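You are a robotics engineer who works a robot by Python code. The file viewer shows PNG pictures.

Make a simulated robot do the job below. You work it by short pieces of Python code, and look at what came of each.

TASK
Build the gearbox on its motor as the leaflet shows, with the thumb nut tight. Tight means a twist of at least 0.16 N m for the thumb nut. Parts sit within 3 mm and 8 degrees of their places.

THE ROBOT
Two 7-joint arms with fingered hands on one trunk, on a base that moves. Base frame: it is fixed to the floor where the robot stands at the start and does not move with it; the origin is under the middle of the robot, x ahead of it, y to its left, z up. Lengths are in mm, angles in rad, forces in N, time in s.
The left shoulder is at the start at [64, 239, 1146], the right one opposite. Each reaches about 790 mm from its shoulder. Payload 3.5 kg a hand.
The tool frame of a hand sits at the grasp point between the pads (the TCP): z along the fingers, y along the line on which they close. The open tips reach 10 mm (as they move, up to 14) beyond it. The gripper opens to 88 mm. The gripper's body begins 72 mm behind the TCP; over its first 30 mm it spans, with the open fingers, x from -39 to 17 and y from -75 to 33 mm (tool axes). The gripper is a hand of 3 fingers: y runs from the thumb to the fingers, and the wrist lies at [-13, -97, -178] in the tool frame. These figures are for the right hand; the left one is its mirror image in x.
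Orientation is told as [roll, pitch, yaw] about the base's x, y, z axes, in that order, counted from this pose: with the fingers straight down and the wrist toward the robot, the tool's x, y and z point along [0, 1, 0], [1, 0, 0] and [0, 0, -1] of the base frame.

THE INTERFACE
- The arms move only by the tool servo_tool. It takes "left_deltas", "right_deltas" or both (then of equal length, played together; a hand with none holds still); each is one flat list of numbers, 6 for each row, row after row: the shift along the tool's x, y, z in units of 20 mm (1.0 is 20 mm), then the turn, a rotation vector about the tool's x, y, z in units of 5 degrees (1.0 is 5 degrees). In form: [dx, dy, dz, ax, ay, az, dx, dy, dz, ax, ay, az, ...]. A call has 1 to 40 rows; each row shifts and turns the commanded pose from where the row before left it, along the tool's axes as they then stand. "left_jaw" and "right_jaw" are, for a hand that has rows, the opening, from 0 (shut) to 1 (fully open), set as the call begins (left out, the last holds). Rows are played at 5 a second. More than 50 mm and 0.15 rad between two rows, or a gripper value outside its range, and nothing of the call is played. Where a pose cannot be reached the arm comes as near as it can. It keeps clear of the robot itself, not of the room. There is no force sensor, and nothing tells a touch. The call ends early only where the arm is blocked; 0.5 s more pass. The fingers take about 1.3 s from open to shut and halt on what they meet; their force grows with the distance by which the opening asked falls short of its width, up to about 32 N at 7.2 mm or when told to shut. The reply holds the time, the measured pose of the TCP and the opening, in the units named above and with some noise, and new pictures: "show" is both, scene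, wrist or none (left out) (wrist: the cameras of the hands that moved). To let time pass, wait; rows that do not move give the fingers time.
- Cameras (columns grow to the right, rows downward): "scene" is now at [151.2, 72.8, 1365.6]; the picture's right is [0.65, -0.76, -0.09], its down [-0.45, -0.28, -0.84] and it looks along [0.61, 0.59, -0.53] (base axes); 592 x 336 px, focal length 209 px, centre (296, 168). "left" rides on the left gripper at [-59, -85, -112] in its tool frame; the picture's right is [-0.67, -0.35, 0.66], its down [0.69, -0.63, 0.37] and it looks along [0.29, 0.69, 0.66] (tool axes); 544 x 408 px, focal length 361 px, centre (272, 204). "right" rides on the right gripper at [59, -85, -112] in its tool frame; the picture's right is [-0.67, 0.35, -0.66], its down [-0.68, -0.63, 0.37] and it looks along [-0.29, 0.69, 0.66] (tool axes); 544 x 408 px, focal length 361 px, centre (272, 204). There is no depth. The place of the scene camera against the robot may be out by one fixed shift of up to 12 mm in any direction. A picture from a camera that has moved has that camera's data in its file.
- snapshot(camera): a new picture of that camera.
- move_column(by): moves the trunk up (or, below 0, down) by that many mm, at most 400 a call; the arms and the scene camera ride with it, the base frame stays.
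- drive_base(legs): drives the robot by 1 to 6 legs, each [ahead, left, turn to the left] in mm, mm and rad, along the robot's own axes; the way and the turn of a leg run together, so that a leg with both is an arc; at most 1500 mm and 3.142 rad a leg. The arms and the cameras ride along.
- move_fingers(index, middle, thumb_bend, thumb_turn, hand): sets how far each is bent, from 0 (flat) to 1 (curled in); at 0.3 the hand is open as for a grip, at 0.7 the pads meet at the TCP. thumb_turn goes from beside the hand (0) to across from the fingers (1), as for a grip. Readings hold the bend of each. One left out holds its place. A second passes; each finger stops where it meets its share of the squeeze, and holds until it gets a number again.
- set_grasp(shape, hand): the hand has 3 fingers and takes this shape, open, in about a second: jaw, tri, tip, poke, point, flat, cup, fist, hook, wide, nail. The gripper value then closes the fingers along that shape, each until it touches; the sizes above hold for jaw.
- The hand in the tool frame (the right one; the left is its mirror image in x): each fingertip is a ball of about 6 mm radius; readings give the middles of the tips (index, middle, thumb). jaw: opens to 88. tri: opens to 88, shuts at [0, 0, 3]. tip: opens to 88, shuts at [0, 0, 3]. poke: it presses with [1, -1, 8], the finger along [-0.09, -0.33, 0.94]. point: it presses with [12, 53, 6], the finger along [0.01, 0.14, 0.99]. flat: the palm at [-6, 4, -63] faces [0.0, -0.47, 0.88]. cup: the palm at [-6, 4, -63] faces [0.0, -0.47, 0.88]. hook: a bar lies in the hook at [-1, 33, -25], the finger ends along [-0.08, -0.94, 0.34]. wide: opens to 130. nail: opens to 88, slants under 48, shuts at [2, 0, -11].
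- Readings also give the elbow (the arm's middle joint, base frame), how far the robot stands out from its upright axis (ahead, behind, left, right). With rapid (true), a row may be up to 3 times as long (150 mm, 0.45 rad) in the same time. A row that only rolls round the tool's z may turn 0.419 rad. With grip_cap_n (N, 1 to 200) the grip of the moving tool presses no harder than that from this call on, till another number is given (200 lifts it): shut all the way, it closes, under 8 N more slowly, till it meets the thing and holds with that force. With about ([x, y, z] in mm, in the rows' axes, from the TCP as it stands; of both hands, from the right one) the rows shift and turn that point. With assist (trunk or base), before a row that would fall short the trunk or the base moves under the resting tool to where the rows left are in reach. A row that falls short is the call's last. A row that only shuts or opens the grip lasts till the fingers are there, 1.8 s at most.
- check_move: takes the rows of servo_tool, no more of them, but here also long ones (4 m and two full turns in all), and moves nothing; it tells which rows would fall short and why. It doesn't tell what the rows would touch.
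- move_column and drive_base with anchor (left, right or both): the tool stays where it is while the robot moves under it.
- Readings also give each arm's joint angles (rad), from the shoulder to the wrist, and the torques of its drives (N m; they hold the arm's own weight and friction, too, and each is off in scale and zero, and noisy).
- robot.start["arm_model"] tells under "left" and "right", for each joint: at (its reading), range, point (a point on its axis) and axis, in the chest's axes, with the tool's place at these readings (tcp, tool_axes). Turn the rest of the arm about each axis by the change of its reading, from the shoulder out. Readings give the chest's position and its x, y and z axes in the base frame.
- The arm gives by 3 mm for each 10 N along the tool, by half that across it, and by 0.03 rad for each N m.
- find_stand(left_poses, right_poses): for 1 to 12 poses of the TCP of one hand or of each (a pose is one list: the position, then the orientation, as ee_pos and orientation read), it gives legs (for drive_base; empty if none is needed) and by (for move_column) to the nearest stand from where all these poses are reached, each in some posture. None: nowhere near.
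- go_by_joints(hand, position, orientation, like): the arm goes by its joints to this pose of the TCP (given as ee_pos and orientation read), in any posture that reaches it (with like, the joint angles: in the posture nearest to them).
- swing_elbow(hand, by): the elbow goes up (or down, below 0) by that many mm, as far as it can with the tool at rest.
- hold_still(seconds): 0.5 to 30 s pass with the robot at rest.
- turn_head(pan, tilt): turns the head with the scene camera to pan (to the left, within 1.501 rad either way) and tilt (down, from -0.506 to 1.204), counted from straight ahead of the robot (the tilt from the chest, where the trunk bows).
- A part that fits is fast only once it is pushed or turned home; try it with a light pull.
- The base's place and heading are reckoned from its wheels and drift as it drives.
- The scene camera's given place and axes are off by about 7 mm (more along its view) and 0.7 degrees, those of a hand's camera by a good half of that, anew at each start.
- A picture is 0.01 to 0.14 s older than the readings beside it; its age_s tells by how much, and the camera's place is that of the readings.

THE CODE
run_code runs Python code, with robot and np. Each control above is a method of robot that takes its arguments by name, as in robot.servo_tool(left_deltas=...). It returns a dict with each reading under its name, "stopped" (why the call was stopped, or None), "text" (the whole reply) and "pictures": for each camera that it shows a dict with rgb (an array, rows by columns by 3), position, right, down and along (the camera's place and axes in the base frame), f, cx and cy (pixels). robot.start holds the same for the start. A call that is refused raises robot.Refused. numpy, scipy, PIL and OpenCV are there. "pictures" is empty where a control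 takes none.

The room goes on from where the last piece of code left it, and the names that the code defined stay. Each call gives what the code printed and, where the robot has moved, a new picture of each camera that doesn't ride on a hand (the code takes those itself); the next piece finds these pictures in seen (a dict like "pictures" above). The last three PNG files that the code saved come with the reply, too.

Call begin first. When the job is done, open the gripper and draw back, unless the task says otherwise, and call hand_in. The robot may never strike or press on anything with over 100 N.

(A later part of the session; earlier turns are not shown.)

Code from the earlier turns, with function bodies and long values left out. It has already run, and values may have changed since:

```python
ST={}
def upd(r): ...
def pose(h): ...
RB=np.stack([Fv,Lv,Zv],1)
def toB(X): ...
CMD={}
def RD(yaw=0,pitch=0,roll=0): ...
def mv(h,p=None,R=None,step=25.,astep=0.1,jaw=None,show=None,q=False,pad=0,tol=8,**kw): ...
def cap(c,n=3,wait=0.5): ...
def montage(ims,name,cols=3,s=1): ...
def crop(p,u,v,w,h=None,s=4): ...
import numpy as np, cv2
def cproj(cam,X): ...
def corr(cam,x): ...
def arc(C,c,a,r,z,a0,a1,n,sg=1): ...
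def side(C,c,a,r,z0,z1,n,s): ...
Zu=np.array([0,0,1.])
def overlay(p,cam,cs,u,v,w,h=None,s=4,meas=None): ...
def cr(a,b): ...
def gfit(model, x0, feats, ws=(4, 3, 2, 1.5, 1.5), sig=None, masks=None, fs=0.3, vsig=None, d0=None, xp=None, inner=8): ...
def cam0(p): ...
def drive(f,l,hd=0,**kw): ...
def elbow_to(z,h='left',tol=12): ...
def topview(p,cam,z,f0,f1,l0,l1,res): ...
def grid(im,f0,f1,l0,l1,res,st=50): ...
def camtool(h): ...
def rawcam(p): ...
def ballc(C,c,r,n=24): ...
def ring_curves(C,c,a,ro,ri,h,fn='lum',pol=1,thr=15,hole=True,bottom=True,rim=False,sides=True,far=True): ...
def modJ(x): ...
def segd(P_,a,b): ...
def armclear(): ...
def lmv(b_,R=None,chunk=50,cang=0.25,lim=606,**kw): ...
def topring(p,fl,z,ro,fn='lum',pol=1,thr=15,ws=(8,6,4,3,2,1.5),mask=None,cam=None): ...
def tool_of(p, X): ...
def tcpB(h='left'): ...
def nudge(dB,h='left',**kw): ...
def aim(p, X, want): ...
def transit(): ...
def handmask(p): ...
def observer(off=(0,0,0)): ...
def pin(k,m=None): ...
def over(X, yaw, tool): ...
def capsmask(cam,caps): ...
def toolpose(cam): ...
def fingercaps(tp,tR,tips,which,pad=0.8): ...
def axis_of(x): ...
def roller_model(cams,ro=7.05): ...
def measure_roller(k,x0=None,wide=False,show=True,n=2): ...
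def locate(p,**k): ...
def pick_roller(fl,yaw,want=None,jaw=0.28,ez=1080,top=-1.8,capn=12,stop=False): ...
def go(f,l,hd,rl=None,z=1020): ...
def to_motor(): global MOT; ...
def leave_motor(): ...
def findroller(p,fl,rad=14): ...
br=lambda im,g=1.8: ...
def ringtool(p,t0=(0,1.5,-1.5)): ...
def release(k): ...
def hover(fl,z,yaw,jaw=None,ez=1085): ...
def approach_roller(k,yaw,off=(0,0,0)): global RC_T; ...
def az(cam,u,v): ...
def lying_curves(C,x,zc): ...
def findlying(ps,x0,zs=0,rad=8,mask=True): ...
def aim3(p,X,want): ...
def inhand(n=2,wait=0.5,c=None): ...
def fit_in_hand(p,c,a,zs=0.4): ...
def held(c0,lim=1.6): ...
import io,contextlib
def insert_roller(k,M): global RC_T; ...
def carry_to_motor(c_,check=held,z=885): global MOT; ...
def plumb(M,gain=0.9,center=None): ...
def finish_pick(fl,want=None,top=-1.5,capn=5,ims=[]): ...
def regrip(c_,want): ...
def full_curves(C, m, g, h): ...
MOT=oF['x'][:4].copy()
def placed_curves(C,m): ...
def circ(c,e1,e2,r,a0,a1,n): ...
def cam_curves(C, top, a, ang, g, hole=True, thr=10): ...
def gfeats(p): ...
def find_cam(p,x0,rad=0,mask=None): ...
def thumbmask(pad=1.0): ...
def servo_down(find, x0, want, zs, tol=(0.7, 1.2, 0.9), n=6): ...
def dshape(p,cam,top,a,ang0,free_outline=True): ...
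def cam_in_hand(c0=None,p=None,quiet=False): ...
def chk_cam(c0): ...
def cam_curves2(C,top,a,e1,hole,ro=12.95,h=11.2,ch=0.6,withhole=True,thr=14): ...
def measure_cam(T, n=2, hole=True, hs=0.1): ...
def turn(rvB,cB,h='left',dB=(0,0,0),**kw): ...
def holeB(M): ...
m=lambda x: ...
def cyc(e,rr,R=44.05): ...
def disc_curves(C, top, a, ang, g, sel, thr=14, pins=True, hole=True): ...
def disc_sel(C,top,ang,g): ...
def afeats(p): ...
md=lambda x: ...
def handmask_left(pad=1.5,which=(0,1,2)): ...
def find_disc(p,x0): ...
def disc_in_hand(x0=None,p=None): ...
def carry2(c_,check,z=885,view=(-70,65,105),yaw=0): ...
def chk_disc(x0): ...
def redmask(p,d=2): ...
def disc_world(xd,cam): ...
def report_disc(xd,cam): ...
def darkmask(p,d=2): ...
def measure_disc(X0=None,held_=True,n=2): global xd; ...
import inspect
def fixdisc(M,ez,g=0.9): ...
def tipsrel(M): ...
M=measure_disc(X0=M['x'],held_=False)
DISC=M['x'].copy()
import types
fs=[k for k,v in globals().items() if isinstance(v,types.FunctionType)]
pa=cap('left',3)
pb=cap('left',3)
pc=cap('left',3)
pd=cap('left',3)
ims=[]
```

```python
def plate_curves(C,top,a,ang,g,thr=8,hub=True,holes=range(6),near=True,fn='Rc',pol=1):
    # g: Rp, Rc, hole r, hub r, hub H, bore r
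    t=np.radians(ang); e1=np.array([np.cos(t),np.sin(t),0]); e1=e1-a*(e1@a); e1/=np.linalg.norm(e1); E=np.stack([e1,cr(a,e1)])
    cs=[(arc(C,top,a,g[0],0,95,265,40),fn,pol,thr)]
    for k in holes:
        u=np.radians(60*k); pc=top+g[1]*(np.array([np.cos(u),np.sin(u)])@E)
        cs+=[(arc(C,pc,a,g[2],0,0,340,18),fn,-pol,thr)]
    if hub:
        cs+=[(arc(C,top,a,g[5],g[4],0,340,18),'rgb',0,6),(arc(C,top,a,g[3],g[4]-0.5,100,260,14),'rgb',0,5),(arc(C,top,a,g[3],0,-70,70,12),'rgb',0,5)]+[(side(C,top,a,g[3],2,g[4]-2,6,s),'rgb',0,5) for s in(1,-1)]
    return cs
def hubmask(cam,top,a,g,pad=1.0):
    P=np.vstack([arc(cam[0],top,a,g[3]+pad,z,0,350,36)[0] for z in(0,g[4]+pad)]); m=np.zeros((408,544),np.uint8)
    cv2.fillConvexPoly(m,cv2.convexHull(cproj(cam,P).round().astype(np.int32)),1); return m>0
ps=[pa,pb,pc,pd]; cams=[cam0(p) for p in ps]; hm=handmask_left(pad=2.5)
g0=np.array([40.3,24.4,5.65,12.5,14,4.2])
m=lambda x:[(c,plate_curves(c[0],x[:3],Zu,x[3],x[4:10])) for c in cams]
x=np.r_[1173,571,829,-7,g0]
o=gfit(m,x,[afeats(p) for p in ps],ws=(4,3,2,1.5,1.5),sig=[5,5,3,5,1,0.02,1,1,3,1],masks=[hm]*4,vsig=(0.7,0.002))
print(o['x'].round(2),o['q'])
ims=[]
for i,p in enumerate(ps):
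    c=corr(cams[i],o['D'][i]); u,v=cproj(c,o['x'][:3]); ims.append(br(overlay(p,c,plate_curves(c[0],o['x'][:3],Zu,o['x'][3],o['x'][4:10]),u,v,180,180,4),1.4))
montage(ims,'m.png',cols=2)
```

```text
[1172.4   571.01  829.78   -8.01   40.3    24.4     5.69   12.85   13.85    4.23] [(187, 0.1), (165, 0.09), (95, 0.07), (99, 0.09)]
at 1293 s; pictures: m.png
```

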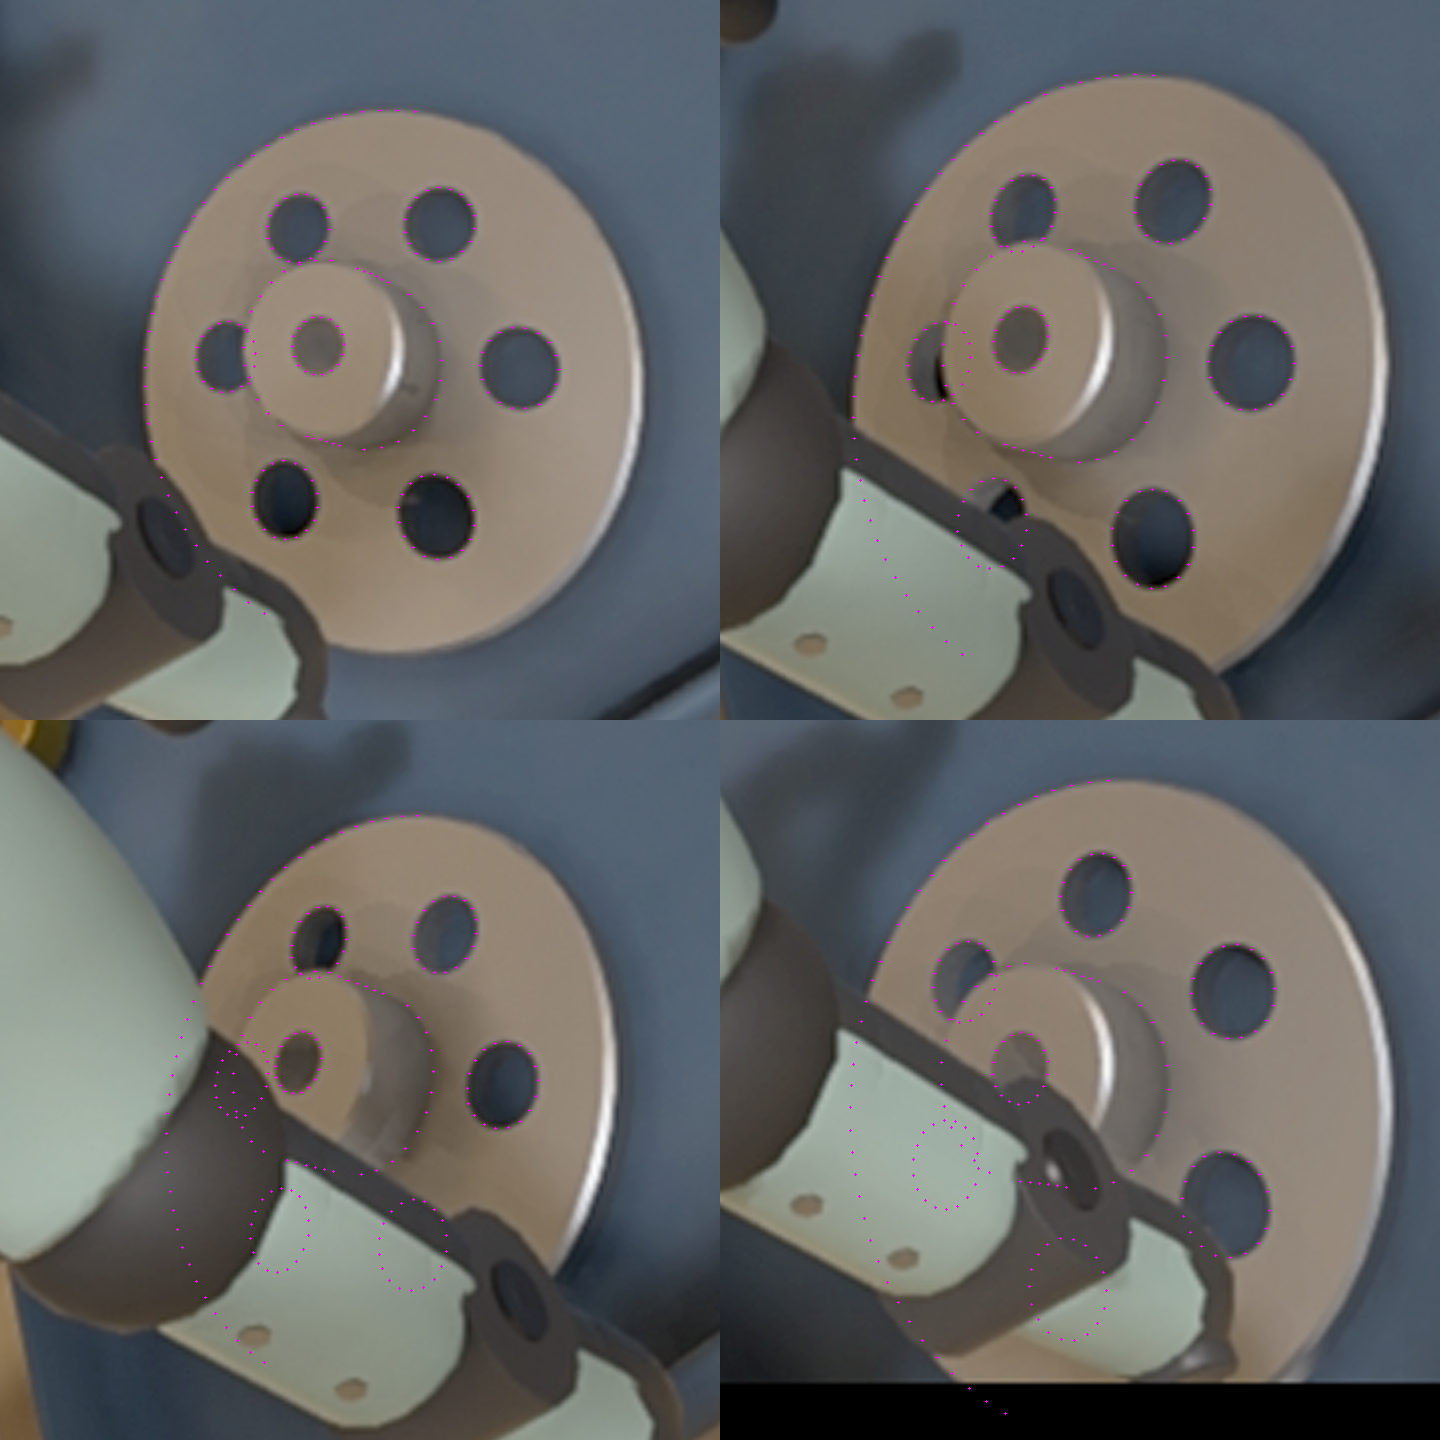

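```python
PG=o['x'][4:10].copy(); PX=o['x'][:4].copy()
lmv((1170,568,885),RD(-10),step=12)
for j in (0.42,0.28,0.45):
    mv('left',jaw=j,pad=6,q=True,grip_cap_n=12); print(j,ST['left_gripper_width'],ST['left_fingertips'])
```

```text
left B [1171.5  567.3  884.3] err [ 1.5 -0.7 -0.7] rot [ 0.1 -0.5 -0.1] w 81.7 elb [ 796.  523. 1074.]
0.42 37.3 [[-6.3, 24.2, 3.0], [8.0, 24.5, 3.1], [-0.1, -25.5, 2.7]]
0.28 24.6 [[-7.3, 19.1, 2.8], [7.8, 18.6, 3.0], [-0.5, -19.1, 3.6]]
0.45 37.1 [[-7.3, 26.4, 3.4], [8.2, 26.2, 3.0], [-0.1, -25.0, 3.7]]
at 1303 s; pictures: scene
```

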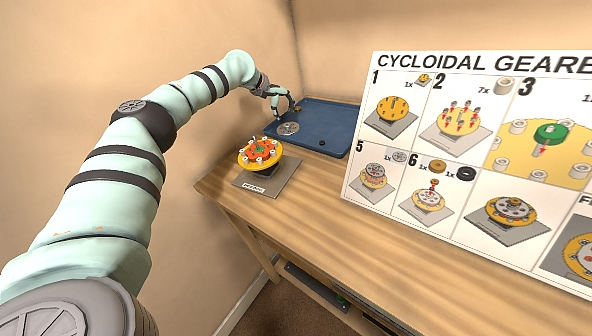

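```python
def find_plate(p,x0):
    cam=cam0(p); hm=handmask_left(pad=2.0)
    def m(x): return [(cam,plate_curves(cam[0],x[:3],Zu,x[3],PG,hub=False)+[(arc(cam[0],x[:3],Zu,PG[0]+0.1,-2.0,-80,80,30),'Rc',1,8)])]
    hb=hubmask(cam,x0[:3],Zu,PG)
    o=gfit(m,x0,[afeats(p)],ws=(5,4,3,2,1.5,1.5),sig=[4,4,1.5,3],masks=[hm|hb]); o['X']=o['x'][:3].copy()
    X=np.vstack([c[0][0] for c in m(o['x'])[0][1]])[o['meas'][0][2]]
    u,v=cproj(cam,o['X']); o['im']=br(overlay(p,cam,[(X,)],u,v,240,240,3),1.3); return o
lmv(np.r_[PX[:2],862],RD(-10),step=10)
p=cap('left',2); o=find_plate(p,PX); print(o['x'].round(2),o['q'],tool_of(p,o['X']).round(1))
montage([o['im']],'m.png',cols=1)
```

```text
left B [1173.5  570.3  861.3] err [ 1.1 -0.7 -0.7] rot [ 0.  -0.2  0.1] w 37.2 elb [ 798.  525. 1063.]
[1172.59  569.94  830.38   -8.02] [(122, 0.16)] [-0.6 -0.8 31.6]
at 1305 s; pictures: scene, m.png
```

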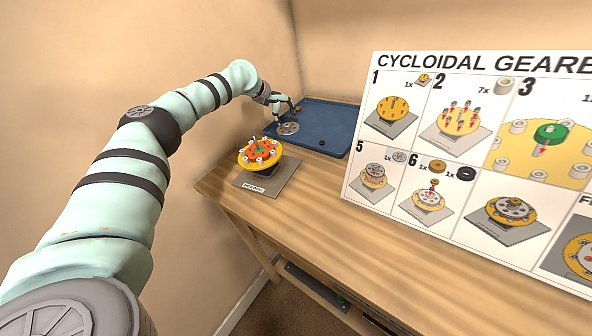

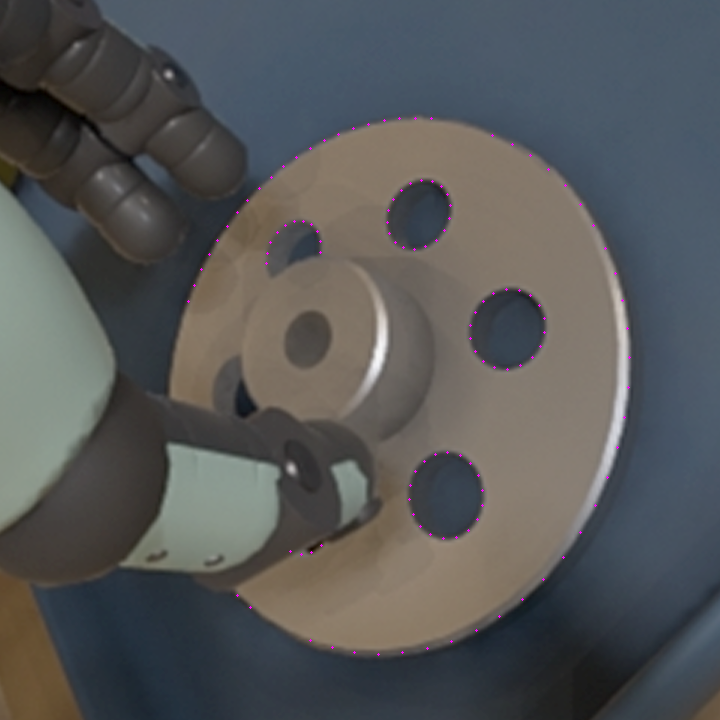

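```python
o,p=servo_down(find_plate,o['x'],np.array([0.2,-0.5]),(22,11.6),tol=(0.7,1.0,0.7))
montage([o['im']],'m.png',cols=1)
```

```text
pre [1172.   571.3  829.7   -8. ] [(99, 0.18)] [ 0.1 -0.3 21.6]
 down [1172.6  571.2  830.8   -8. ] [(84, 0.19)] [ 0.4 -0.5 12.5]
 down [1172.6  570.2  830.6   -8.1] [(79, 0.19)] [ 0.6 -0.5 11.2]
at 1309 s; pictures: scene, m.png
```

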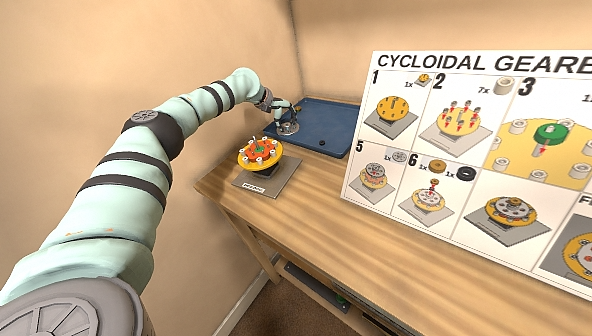

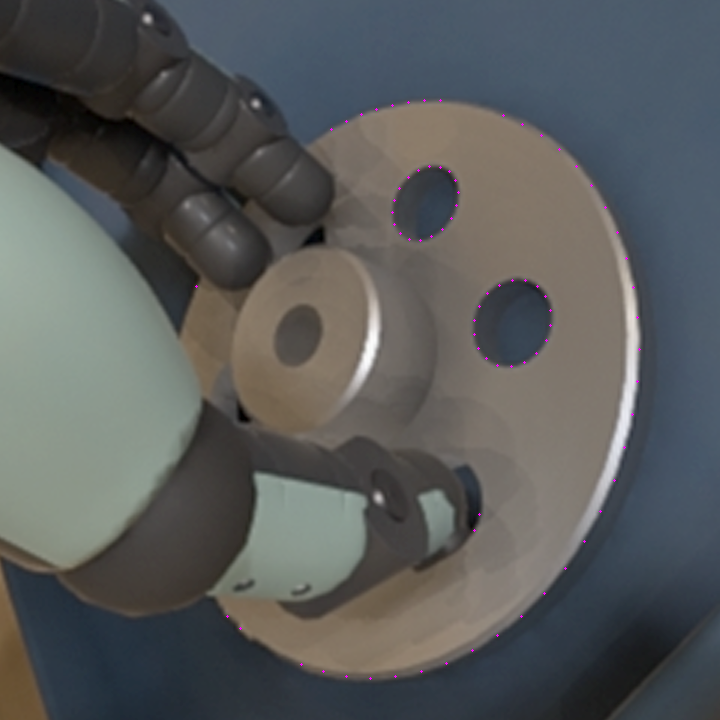

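```python
nudge([0,0,0.8],step=2,q=True)
mv('left',jaw=0.0,pad=8,q=True,grip_cap_n=10); print(ST['left_gripper_width'],ST['left_fingertips'])
Q=np.array([[0,1,0],[1,0,0],[0,0,-1.]])
def plate_curves2(C,top,a,ang,g=None,holes=range(6)):
    g=PG if g is None else g
    t=np.radians(ang); e1=np.array([np.cos(t),np.sin(t),0]); e1=e1-a*(e1@a); e1/=np.linalg.norm(e1); E=np.stack([e1,cr(a,e1)])
    cs=[(arc(C,top,a,g[0],0,95,265,50),'rgb',0,8),(arc(C,top,a,g[5],g[4],0,340,24),'rgb',0,6)]
    for k in holes:
        u=np.radians(60*k); pc=top+g[1]*(np.array([np.cos(u),np.sin(u)])@E)
        cs+=[(arc(C,pc,a,g[2],0,0,345,24),'rgb',0,8)]
    return cs
def plate_in_hand(x0,p=None):
    p=p or cap('left',2); ct=camtool('left'); cam=(Q@ct[0],Q@ct[1],ct[2])
    m=lambda x:[(cam,plate_curves2(cam[0],x[:3],axis_of(x[4:6]),x[3],holes=(3,4,5)))]
    o=gfit(m,x0,[afeats(p)],ws=(5,4,3,2,1.5,1.5),sig=[3,3,3,5,6,6],masks=[handmask_left(pad=1.5)]); print('plate in hand (y,x,-z,ang,tilt)',o['x'].round(2),o['q'],ST['left_gripper_width'])
    X=np.vstack([c[0][0] for c in m(o['x'])[0][1]])[o['meas'][0][2]]; o['im']=br(overlay(p,cam,[(X,)],290,280,260,260,2.8),1.2); return o
o1=plate_in_hand(np.array([-0.5,0.5,-12,2,0,0.]))
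nudge([0,0,8],step=3,q=True); upd(robot.hold_still(seconds=1.0))
o2=plate_in_hand(o1['x']); print(ST['left_fingertips'])
montage([o1['im'],o2['im']],'m.png',cols=2)
```

```text
20.5 [[-7.9, 16.3, 3.4], [7.3, 15.5, 2.4], [0.3, -16.1, 2.5]]
plate in hand (y,x,-z,ang,tilt) [  0.69  -0.16 -11.53   3.68   1.42  -0.61] [(104, 0.18)] 20.7
plate in hand (y,x,-z,ang,tilt) [  0.57  -0.48 -11.59   5.21   2.34  -0.69] [(103, 0.2)] 20.7
[[-7.5, 16.5, 3.0], [7.3, 15.5, 2.4], [-1.1, -15.6, 2.0]]
at 1315 s; pictures: scene, m.png
```

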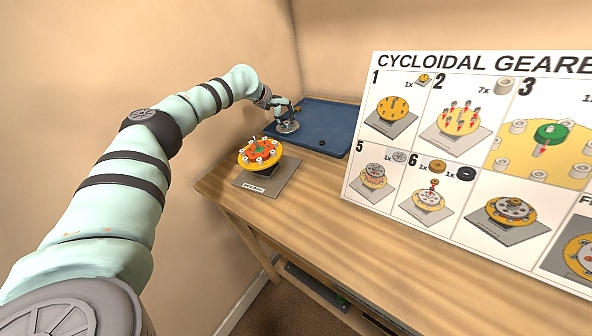

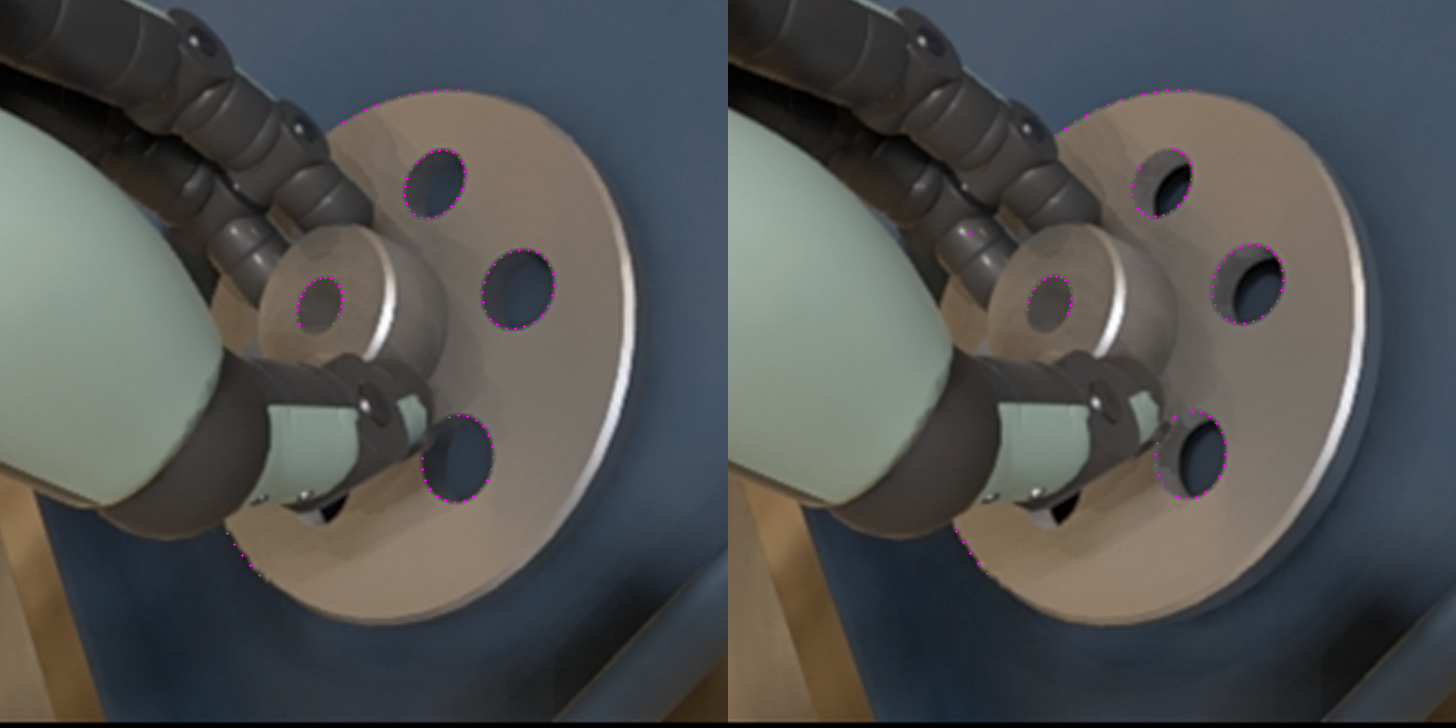

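```python
def chk_plate(x0):
    o=plate_in_hand(x0)
    if np.abs(o['x'][:3]-x0[:3]).max()>1.5 or o['q'][0][0]<55 or np.abs(o['x'][4:]).max()>10: montage([o['im']],'a.png'); raise RuntimeError('grip changed')
    return o['x']
xp=o2['x']; upd(robot.hold_still(seconds=4)); xp=chk_plate(xp)
lmv(np.r_[tcpB()[:2],875],step=8,q=True); xp=chk_plate(xp)
lmv((1175,490,880),RD(0),step=10,astep=0.05,q=True); xp=chk_plate(xp); print(ST['left_fingertips'])
```

```text
plate in hand (y,x,-z,ang,tilt) [  0.27  -0.31 -11.81   4.61   1.3   -0.62] [(105, 0.25)] 19.7
plate in hand (y,x,-z,ang,tilt) [  0.18  -0.31 -11.66   4.93   1.35  -1.15] [(100, 0.2)] 19.7
plate in hand (y,x,-z,ang,tilt) [  0.14  -0.34 -11.54   5.15   2.3   -0.73] [(106, 0.17)] 20.4
[[-6.9, 16.2, 2.6], [7.3, 15.5, 2.4], [-0.4, -16.2, 1.6]]
at 1324 s; pictures: scene
```

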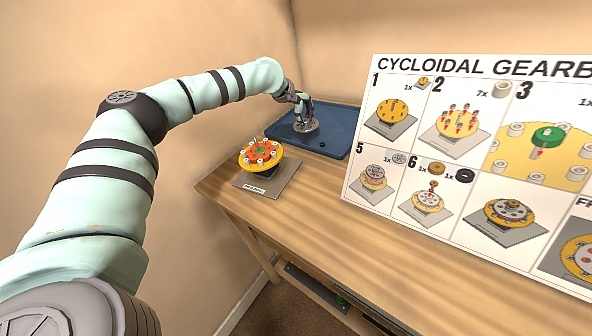

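```python
xp=carry2(xp,chk_plate,z=885,view=(-60,55,105),yaw=0)
observer((5,-25,22))
pl=cap('left',2); pr=cap('right',2,wait=0)
def platemask(cam,top,a,pad=1.5):
    P=np.vstack([arc(cam[0],top,a,PG[0]+pad,z,0,350,36)[0] for z in(pad,-6-pad)]); m=np.zeros((408,544),np.uint8)
    cv2.fillConvexPoly(m,cv2.convexHull(cproj(cam,P).round().astype(np.int32)),1); return (m>0)|hubmask(cam,top,a,PG,pad)
def platemask_left(x):
    ct=camtool('left'); return platemask((Q@ct[0],Q@ct[1],ct[2]),x[:3],axis_of(x[4:6]))
ol=locate(pl,wide=True,shaft=True,mask=redmask(pl)|handmask_left()|platemask_left(xp)); orr=locate(pr,wide=True,shaft=True,mask=redmask(pr))
print(ol['mot'].round(2),ol['q'],orr['mot'].round(2),orr['q'],MOT)
ims=[]
for p,oo in ((pl,ol),(pr,orr)):
    X=np.vstack([c[0][0] for c in oo['cs']])[oo['meas'][0][2]]; ims.append(overlay(p,oo['cam'],[(X,)],272,204,544,408,1.5))
montage(ims,'m.png',cols=2)
```

```text
base [460.621  38.45    0.263] []
plate in hand (y,x,-z,ang,tilt) [ -0.31  -0.19 -11.43   4.75   1.83  -0.68] [(106, 0.17)] 19.8
q2 [1.913, 1.754, -1.384, 1.745, 2.115, -1.246, 0.543]
elbow [ 551.  594. 1062.] q [1.14, 1.567, -0.375, 1.709, 2.044, -1.599, 0.7]
plate in hand (y,x,-z,ang,tilt) [  0.1   -0.81 -11.71   8.57   3.17   1.73] [(104, 0.21)] 18.6
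right B [981.2 355.5 964.4] err [-1.   0.5 -0.6] rot [-0.3 -0.2  0.1] w 0.0 elb [ 924.  -80. 1104.]
[973.06 495.35 896.19  20.83] [(128, 0.2)] [972.   493.98 895.3   20.82] [(151, 0.17)] [972.14  494.947 895.026  20.943]
at 1346 s; pictures: scene, m.png
```

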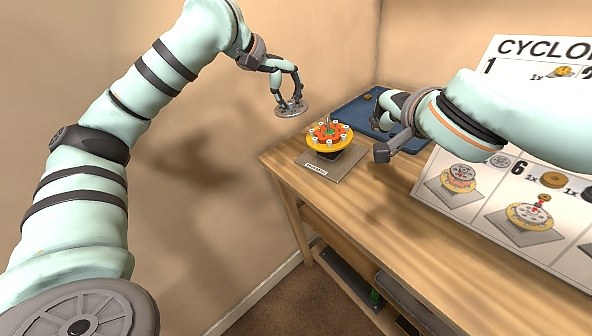

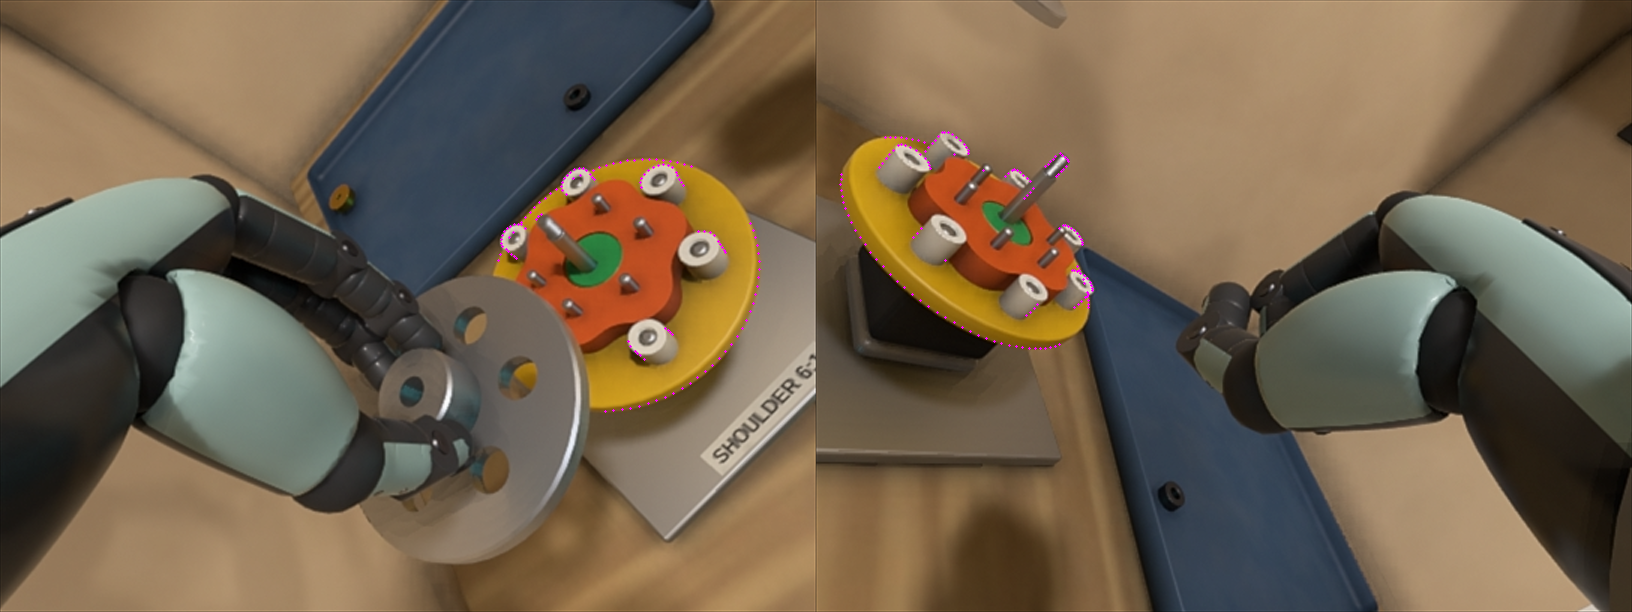

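```python
MOT_old=MOT.copy(); MOT=np.r_[ol['mot'][:3],20.9]; DANG=7.7; PT=6.0
print(ST['left_fingertips'])
def plate_world(xp,cam):
    tp,tR=toolpose(cam); aa=axis_of(xp[4:6]); a=tR@Q.T@aa; top=tp+tR@Q.T@xp[:3]
    t=np.radians(xp[3]); e=np.array([np.cos(t),np.sin(t),0]); e-=aa*(e@aa); e=tR@Q.T@e
    return np.r_[top,np.degrees(np.arctan2(e[1],e[0])),100*a[:2]/a[2]]
def plate_side(C,top,a,ang,holes=()):
    cs=[(arc(C,top,a,PG[0],-0.1,95,265,40),'rgb',0,8),(arc(C,top,a,PG[0],-PT+0.1,-85,85,50),'rgb',0,8)]+[(side(C,top,a,PG[0]+0.1,-PT+1,-1,4,s),'rgb',0,8) for s in(1,-1)]
    t=np.radians(ang); e1=np.array([np.cos(t),np.sin(t),0]); e1=e1-a*(e1@a); e1/=np.linalg.norm(e1); E=np.stack([e1,cr(a,e1)])
    for k in holes:
        u=np.radians(60*k); pc=top+PG[1]*(np.array([np.cos(u),np.sin(u)])@E); cs+=[(arc(C,pc,a,PG[2],0,0,345,16),'rgb',0,8)]
    return cs
def measure_plate(X0=None,held_=True,n=2,shaft=False):
    global xp
    pl=cap('left',n); pr=cap('right',n,wait=0); hm=handmask_left()
    if held_:
        with contextlib.redirect_stdout(io.StringIO()): xp=plate_in_hand(xp,pl)['x']
        ml=platemask_left(xp)
    else: ml=platemask(cam0(pl),X0[:3],axis_of(X0[4:6]),3)
    ol=locate(pl,wide=True,shaft=False,mask=redmask(pl)|hm|ml)
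    if held_: X0=plate_world(xp,ol['cam'])
    orr=locate(pr,wide=True,shaft=shaft,mask=redmask(pr)|platemask(cam0(pr),X0[:3],axis_of(X0[4:6]),3)); cams=[ol['cam'],orr['cam']]
    def m(x):
        a=axis_of(x[4:6]); return [(cams[0],plate_curves2(cams[0][0],x[:3],a,x[3],holes=(3,4,5))),(cams[1],plate_side(cams[1][0],x[:3],a,x[3]))]
    tp,tR=toolpose(cams[0]); mr=capsmask(cams[1],fingercaps(tp,tR,ST['left_fingertips'],[0,1,2],1.5))|hubmask(cams[1],X0[:3],axis_of(X0[4:6]),PG,1.5)
    o=gfit(m,X0,[afeats(pl),afeats(pr)],ws=(3,2,1.5,1.5),sig=[2,2,2,3,4,4],masks=[hm,mr]); x=o['x']; a=axis_of(x[4:6])
    e=x[:3]-a*PT-MOT[:3]; da=(x[3]-DANG+30)%60-30
    print('plate err',e.round(2),'tilt',np.degrees(a[:2]).round(1),'dang',round(da,2),'mono',(X0[:3]-x[:3]).round(1),o['q'],ol['q'],orr['q'],'hand',xp.round(1))
    ims=[]
    for p,cam,(_,cs),oo,me in zip((pl,pr),cams,m(x),(ol,orr),o['meas']):
        u,v=cproj(cam,x[:3]-[0,0,12]); X=np.vstack([c[0][0] for c in cs])[me[2]]; X2=np.vstack([c[0][0] for c in oo['cs']])[oo['meas'][0][2]]
        w=320 if p is pl else 260; ims.append(overlay(p,cam,[(X,),(X2,)],u,v,w,w,720/w))
    return dict(e=e,a=a,da=da,x=x,ims=ims,bt=(x[:3]-a*PT-tp)@tR,pl=pl,pr=pr,cams=cams)
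lmv(MOT[:3]+[0,0,100],RD(0),step=10,astep=0.05,q=True); lmv(MOT[:3]+[0,0,80],RD(0),step=8); elbow_to(1090,tol=25)
M=measure_plate(shaft=True); montage(M['ims'],'m.png',cols=2)
```

```text
[[-8.5, 15.5, 3.3], [6.8, 14.8, 2.7], [-0.5, -15.3, 1.8]]
left B [973.7 494.9 973.9] err [ 0.6 -0.5 -2.3] rot [-0.1  0.1 -0.4] w 18.3 elb [ 622.  578. 1040.]
elbow [ 603.  579. 1085.] q [1.511, 1.445, -0.873, 1.681, 1.901, -1.428, 0.785]
plate err [ 1.97 -0.23 61.8 ] tilt [-0.3 -0.4] dang 1.09 mono [-0.6 -0.3  0.6] [(101, 0.22), (74, 0.19)] [(87, 0.2)] [(112, 0.17)] hand [  0.1  -0.5 -11.8   9.3   0.3  -0.1]
at 1352 s; pictures: scene, m.png
```

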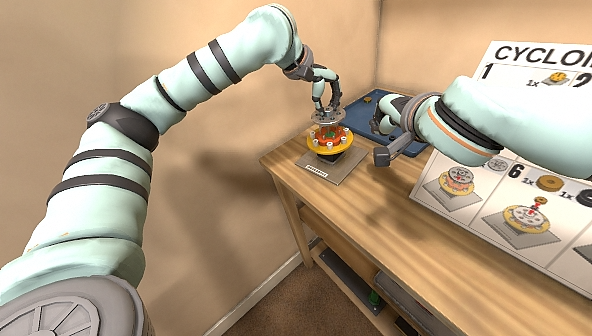

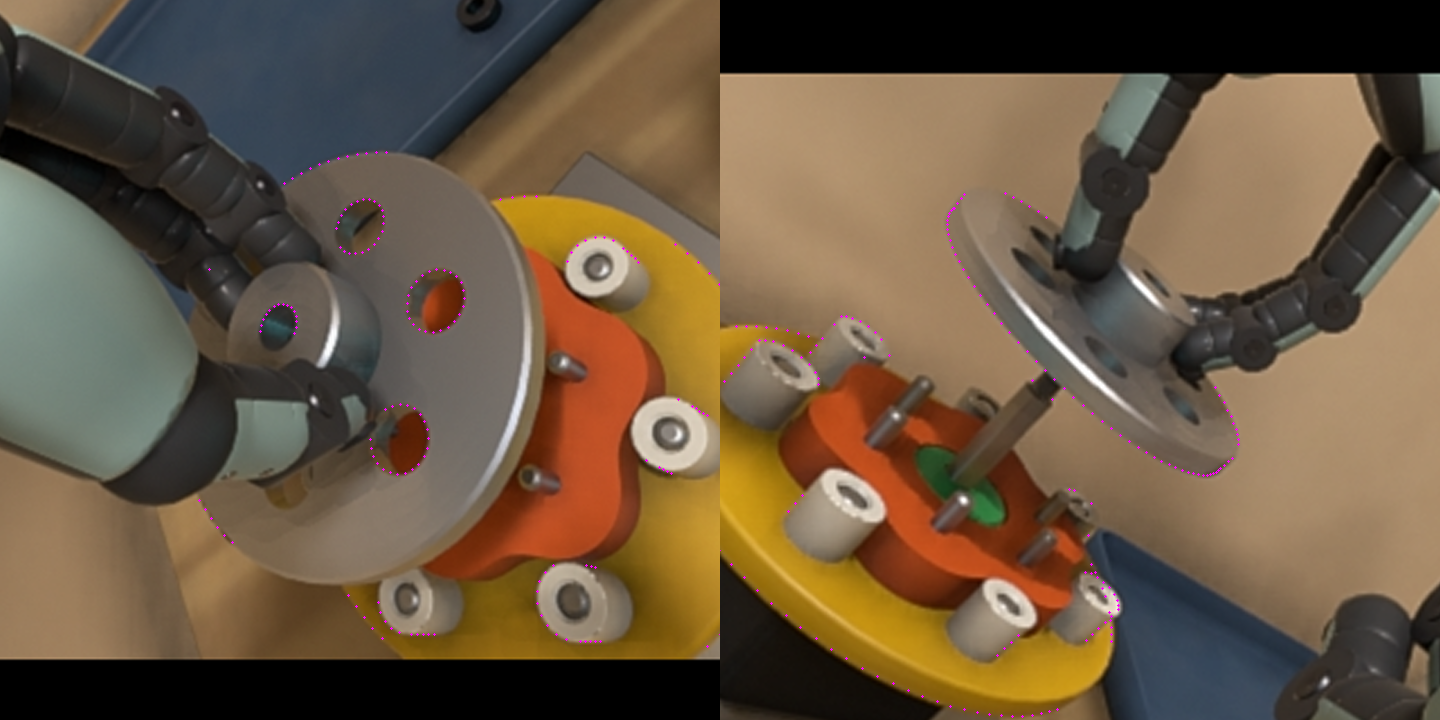

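```python
def fixplate(M,ez,g=0.9,gr=0.7):
    c=tcpB()+RB.T@CMD['left'][1]@M['bt']
    turn(np.cross(M['a'],Zu)*gr-Zu*np.radians(M['da'])*gr,c,dB=[-M['e'][0]*g,-M['e'][1]*g,ez-M['e'][2]])
fixplate(M,57); M=measure_plate(shaft=True)
for i in range(3):
    if np.linalg.norm(M['e'][:2])<0.7: break
    nudge([-0.7*M['e'][0],-0.7*M['e'][1],56-M['e'][2]],step=2,q=True); M=measure_plate(shaft=True)
if np.linalg.norm(M['e'][:2])<0.7:
    nudge([-0.7*M['e'][0],-0.7*M['e'][1],50-M['e'][2]],step=1.5,q=True); M=measure_plate(shaft=True)
montage(M['ims'],'m.png',cols=2)
```

```text
plate err [ 0.29  0.4  56.57] tilt [-0.3 -0.3] dang 0.52 mono [-0.5 -0.2  0.6] [(101, 0.24), (74, 0.16)] [(84, 0.19)] [(107, 0.15)] hand [  0.1  -0.4 -11.8   9.2   0.3  -0.1]
plate err [ 0.45 -0.79 49.5 ] tilt [-0.3 -0.3] dang 0.58 mono [-0.6 -0.3  0.7] [(100, 0.28), (75, 0.2)] [(84, 0.21)] [(99, 0.15)] hand [  0.1  -0.5 -11.8   9.2   0.5  -0.1]
at 1355 s; pictures: scene, m.png
```

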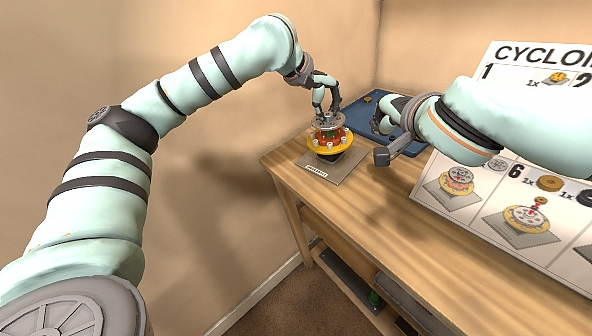

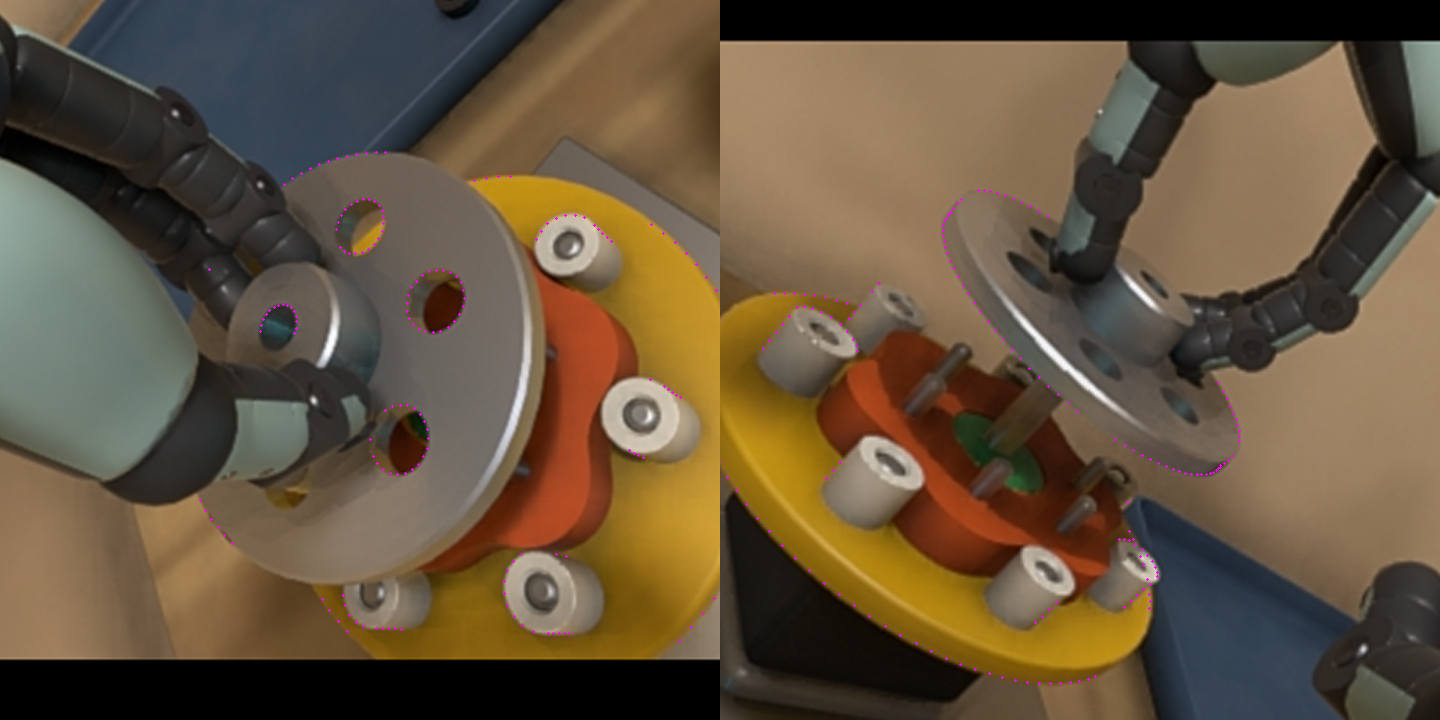

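```python
nudge([-0.7*M['e'][0],-0.7*M['e'][1],44-M['e'][2]],step=1.5,q=True); M=measure_plate(shaft=True)
for i in range(5):
    if np.linalg.norm(M['e'][:2])<0.35: break
    nudge([-0.6*M['e'][0],-0.6*M['e'][1],0.5*(43.5-M['e'][2])],step=2,q=True); M=measure_plate(shaft=True)
nudge([-0.5*M['e'][0],-0.5*M['e'][1],40-M['e'][2]],step=1.0,q=True); M=measure_plate()
print(ST['left_fingertips'],toB(pose('left')[0]-CMD['left'][0]).round(2))
montage(M['ims'],'m.png',cols=2)
```

```text
plate err [ 0.06 -0.51 44.3 ] tilt [1.8 3.3] dang -0.54 mono [-0.5 -0.3  0.6] [(103, 0.28), (73, 0.18)] [(85, 0.19)] [(97, 0.15)] hand [  0.3  -0.4 -12.3   8.1   3.7   6.2]
plate err [ 0.01 -0.64 44.46] tilt [1.7 2.4] dang 1.02 mono [-0.6 -0.3  0.6] [(99, 0.31), (74, 0.2)] [(86, 0.21)] [(98, 0.14)] hand [  0.2  -0.6 -12.2   9.7   3.7   5. ]
plate err [ 0.42 -0.01 43.15] tilt [1.6 2.3] dang 1.06 mono [-0.6 -0.3  0.6] [(99, 0.29), (76, 0.16)] [(85, 0.18)] [(98, 0.13)] hand [  0.2  -0.6 -12.2   9.7   3.6   4.8]
plate err [ 0.05 -0.24 43.93] tilt [1.6 2.4] dang 1.03 mono [-0.5 -0.3  0.6] [(100, 0.29), (75, 0.18)] [(85, 0.2)] [(98, 0.16)] hand [  0.2  -0.6 -12.2   9.7   3.6   4.9]
plate err [ 0.27  0.36 40.11] tilt [1.1 0.6] dang 1.01 mono [-0.7 -0.3  0.8] [(105, 0.3), (74, 0.24)] [(84, 0.19)] [(97, 0.12)] hand [  0.4  -0.5 -11.9   9.6   2.8   1.8]
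[[-7.0, 15.3, 3.2], [7.0, 16.7, 2.6], [-1.0, -15.3, 1.8]] [ 1.99 -1.18  2.01]
at 1361 s; pictures: scene, m.png
```

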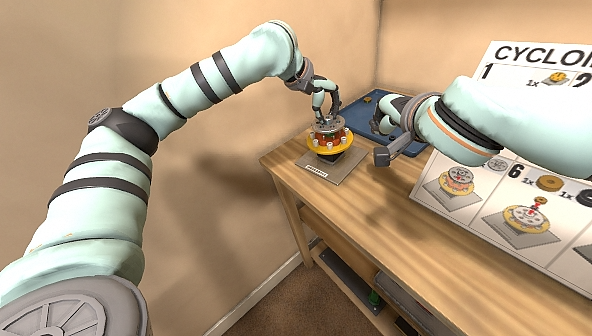

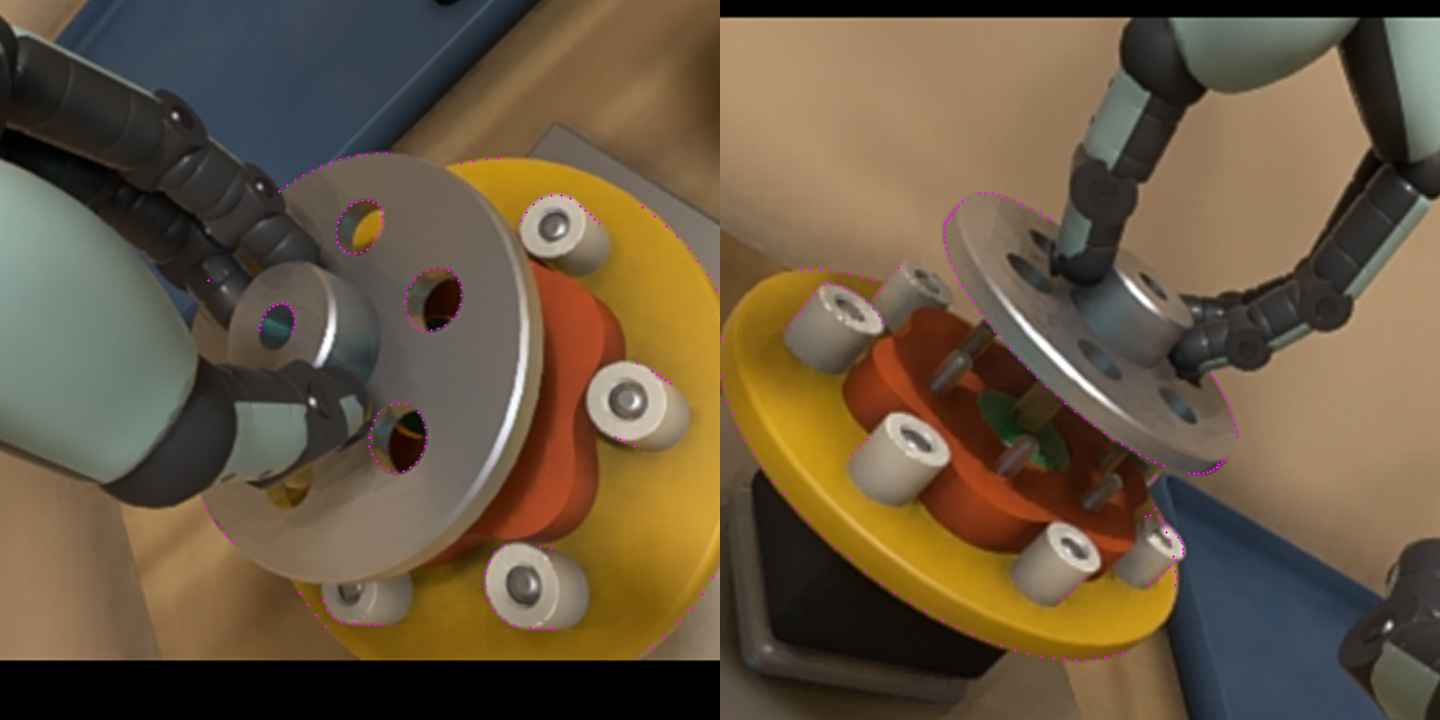

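```python
for zt in (36,31,26):
    z0=M['e'][2]; nudge([-0.4*M['e'][0],-0.4*M['e'][1],zt-z0],step=1.5,q=True); M=measure_plate()
    print(ST['left_fingertips'],toB(pose('left')[0]-CMD['left'][0]).round(2))
    if M['e'][2]>zt+1.5: break
montage(M['ims'],'m.png',cols=2)
```

```text
plate err [-0.02  0.35 35.44] tilt [1.3 1.2] dang 1.29 mono [-0.6 -0.3  0.7] [(107, 0.25), (76, 0.25)] [(85, 0.21)] [(97, 0.11)] hand [  0.3  -0.7 -11.9   9.9   3.    2.7]
[[-7.0, 15.3, 3.2], [7.0, 16.7, 2.6], [-0.8, -15.9, 1.4]] [ 0.52 -0.67  1.32]
plate err [-0.25 -0.21 30.82] tilt [2.1 3.3] dang 0.18 mono [-0.6 -0.3  0.7] [(107, 0.26), (76, 0.17)] [(83, 0.18)] [(96, 0.13)] hand [  0.2  -0.9 -12.    8.9   4.5   6.6]
[[-7.0, 15.3, 3.2], [6.9, 16.8, 3.6], [0.3, -16.2, 2.0]] [0.98 1.06 1.77]
plate err [-0.38 -0.1  26.65] tilt [2.1 1.8] dang 1.87 mono [-0.5 -0.2  0.5] [(104, 0.25), (75, 0.2)] [(84, 0.17)] [(90, 0.14)] hand [  0.1  -0.8 -12.   10.5   4.3   3.9]
[[-7.0, 15.3, 3.2], [6.8, 14.9, 4.2], [-0.6, -15.6, 2.1]] [ 0.43 -0.71  2.29]
at 1365 s; pictures: scene, m.png
```

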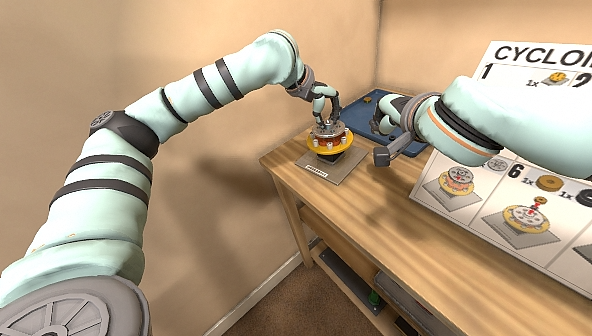

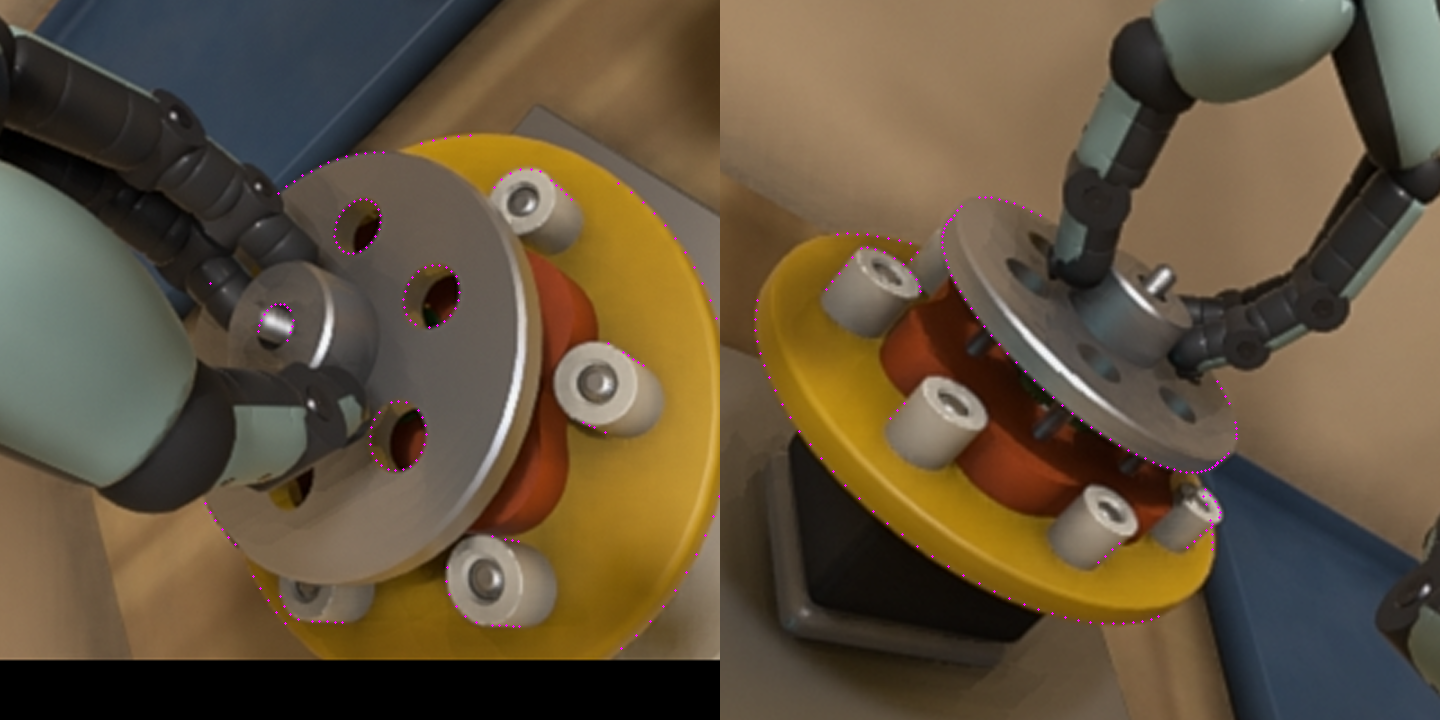

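```python
fixplate(M,24.0,g=0.5,gr=0.8); M=measure_plate()
for i in range(3):
    if abs(M['da'])<0.4: break
    fixplate(M,23.5,g=0.5,gr=0.7); M=measure_plate()
print(ST['left_fingertips'],toB(pose('left')[0]-CMD['left'][0]).round(2))
montage(M['ims'],'m.png',cols=2)
```

```text
plate err [-0.03  0.26 24.34] tilt [ 0.6 -0.1] dang 0.06 mono [-0.9 -0.4  0.9] [(102, 0.25), (70, 0.28)] [(84, 0.17)] [(88, 0.13)] hand [ -0.1  -0.6 -11.9  10.6   5.1   3.6]
[[-7.0, 15.3, 3.2], [6.6, 15.9, 4.2], [-0.6, -15.6, 2.1]] [ 0.09 -0.51  2.04]
at 1367 s; pictures: scene, m.png
```

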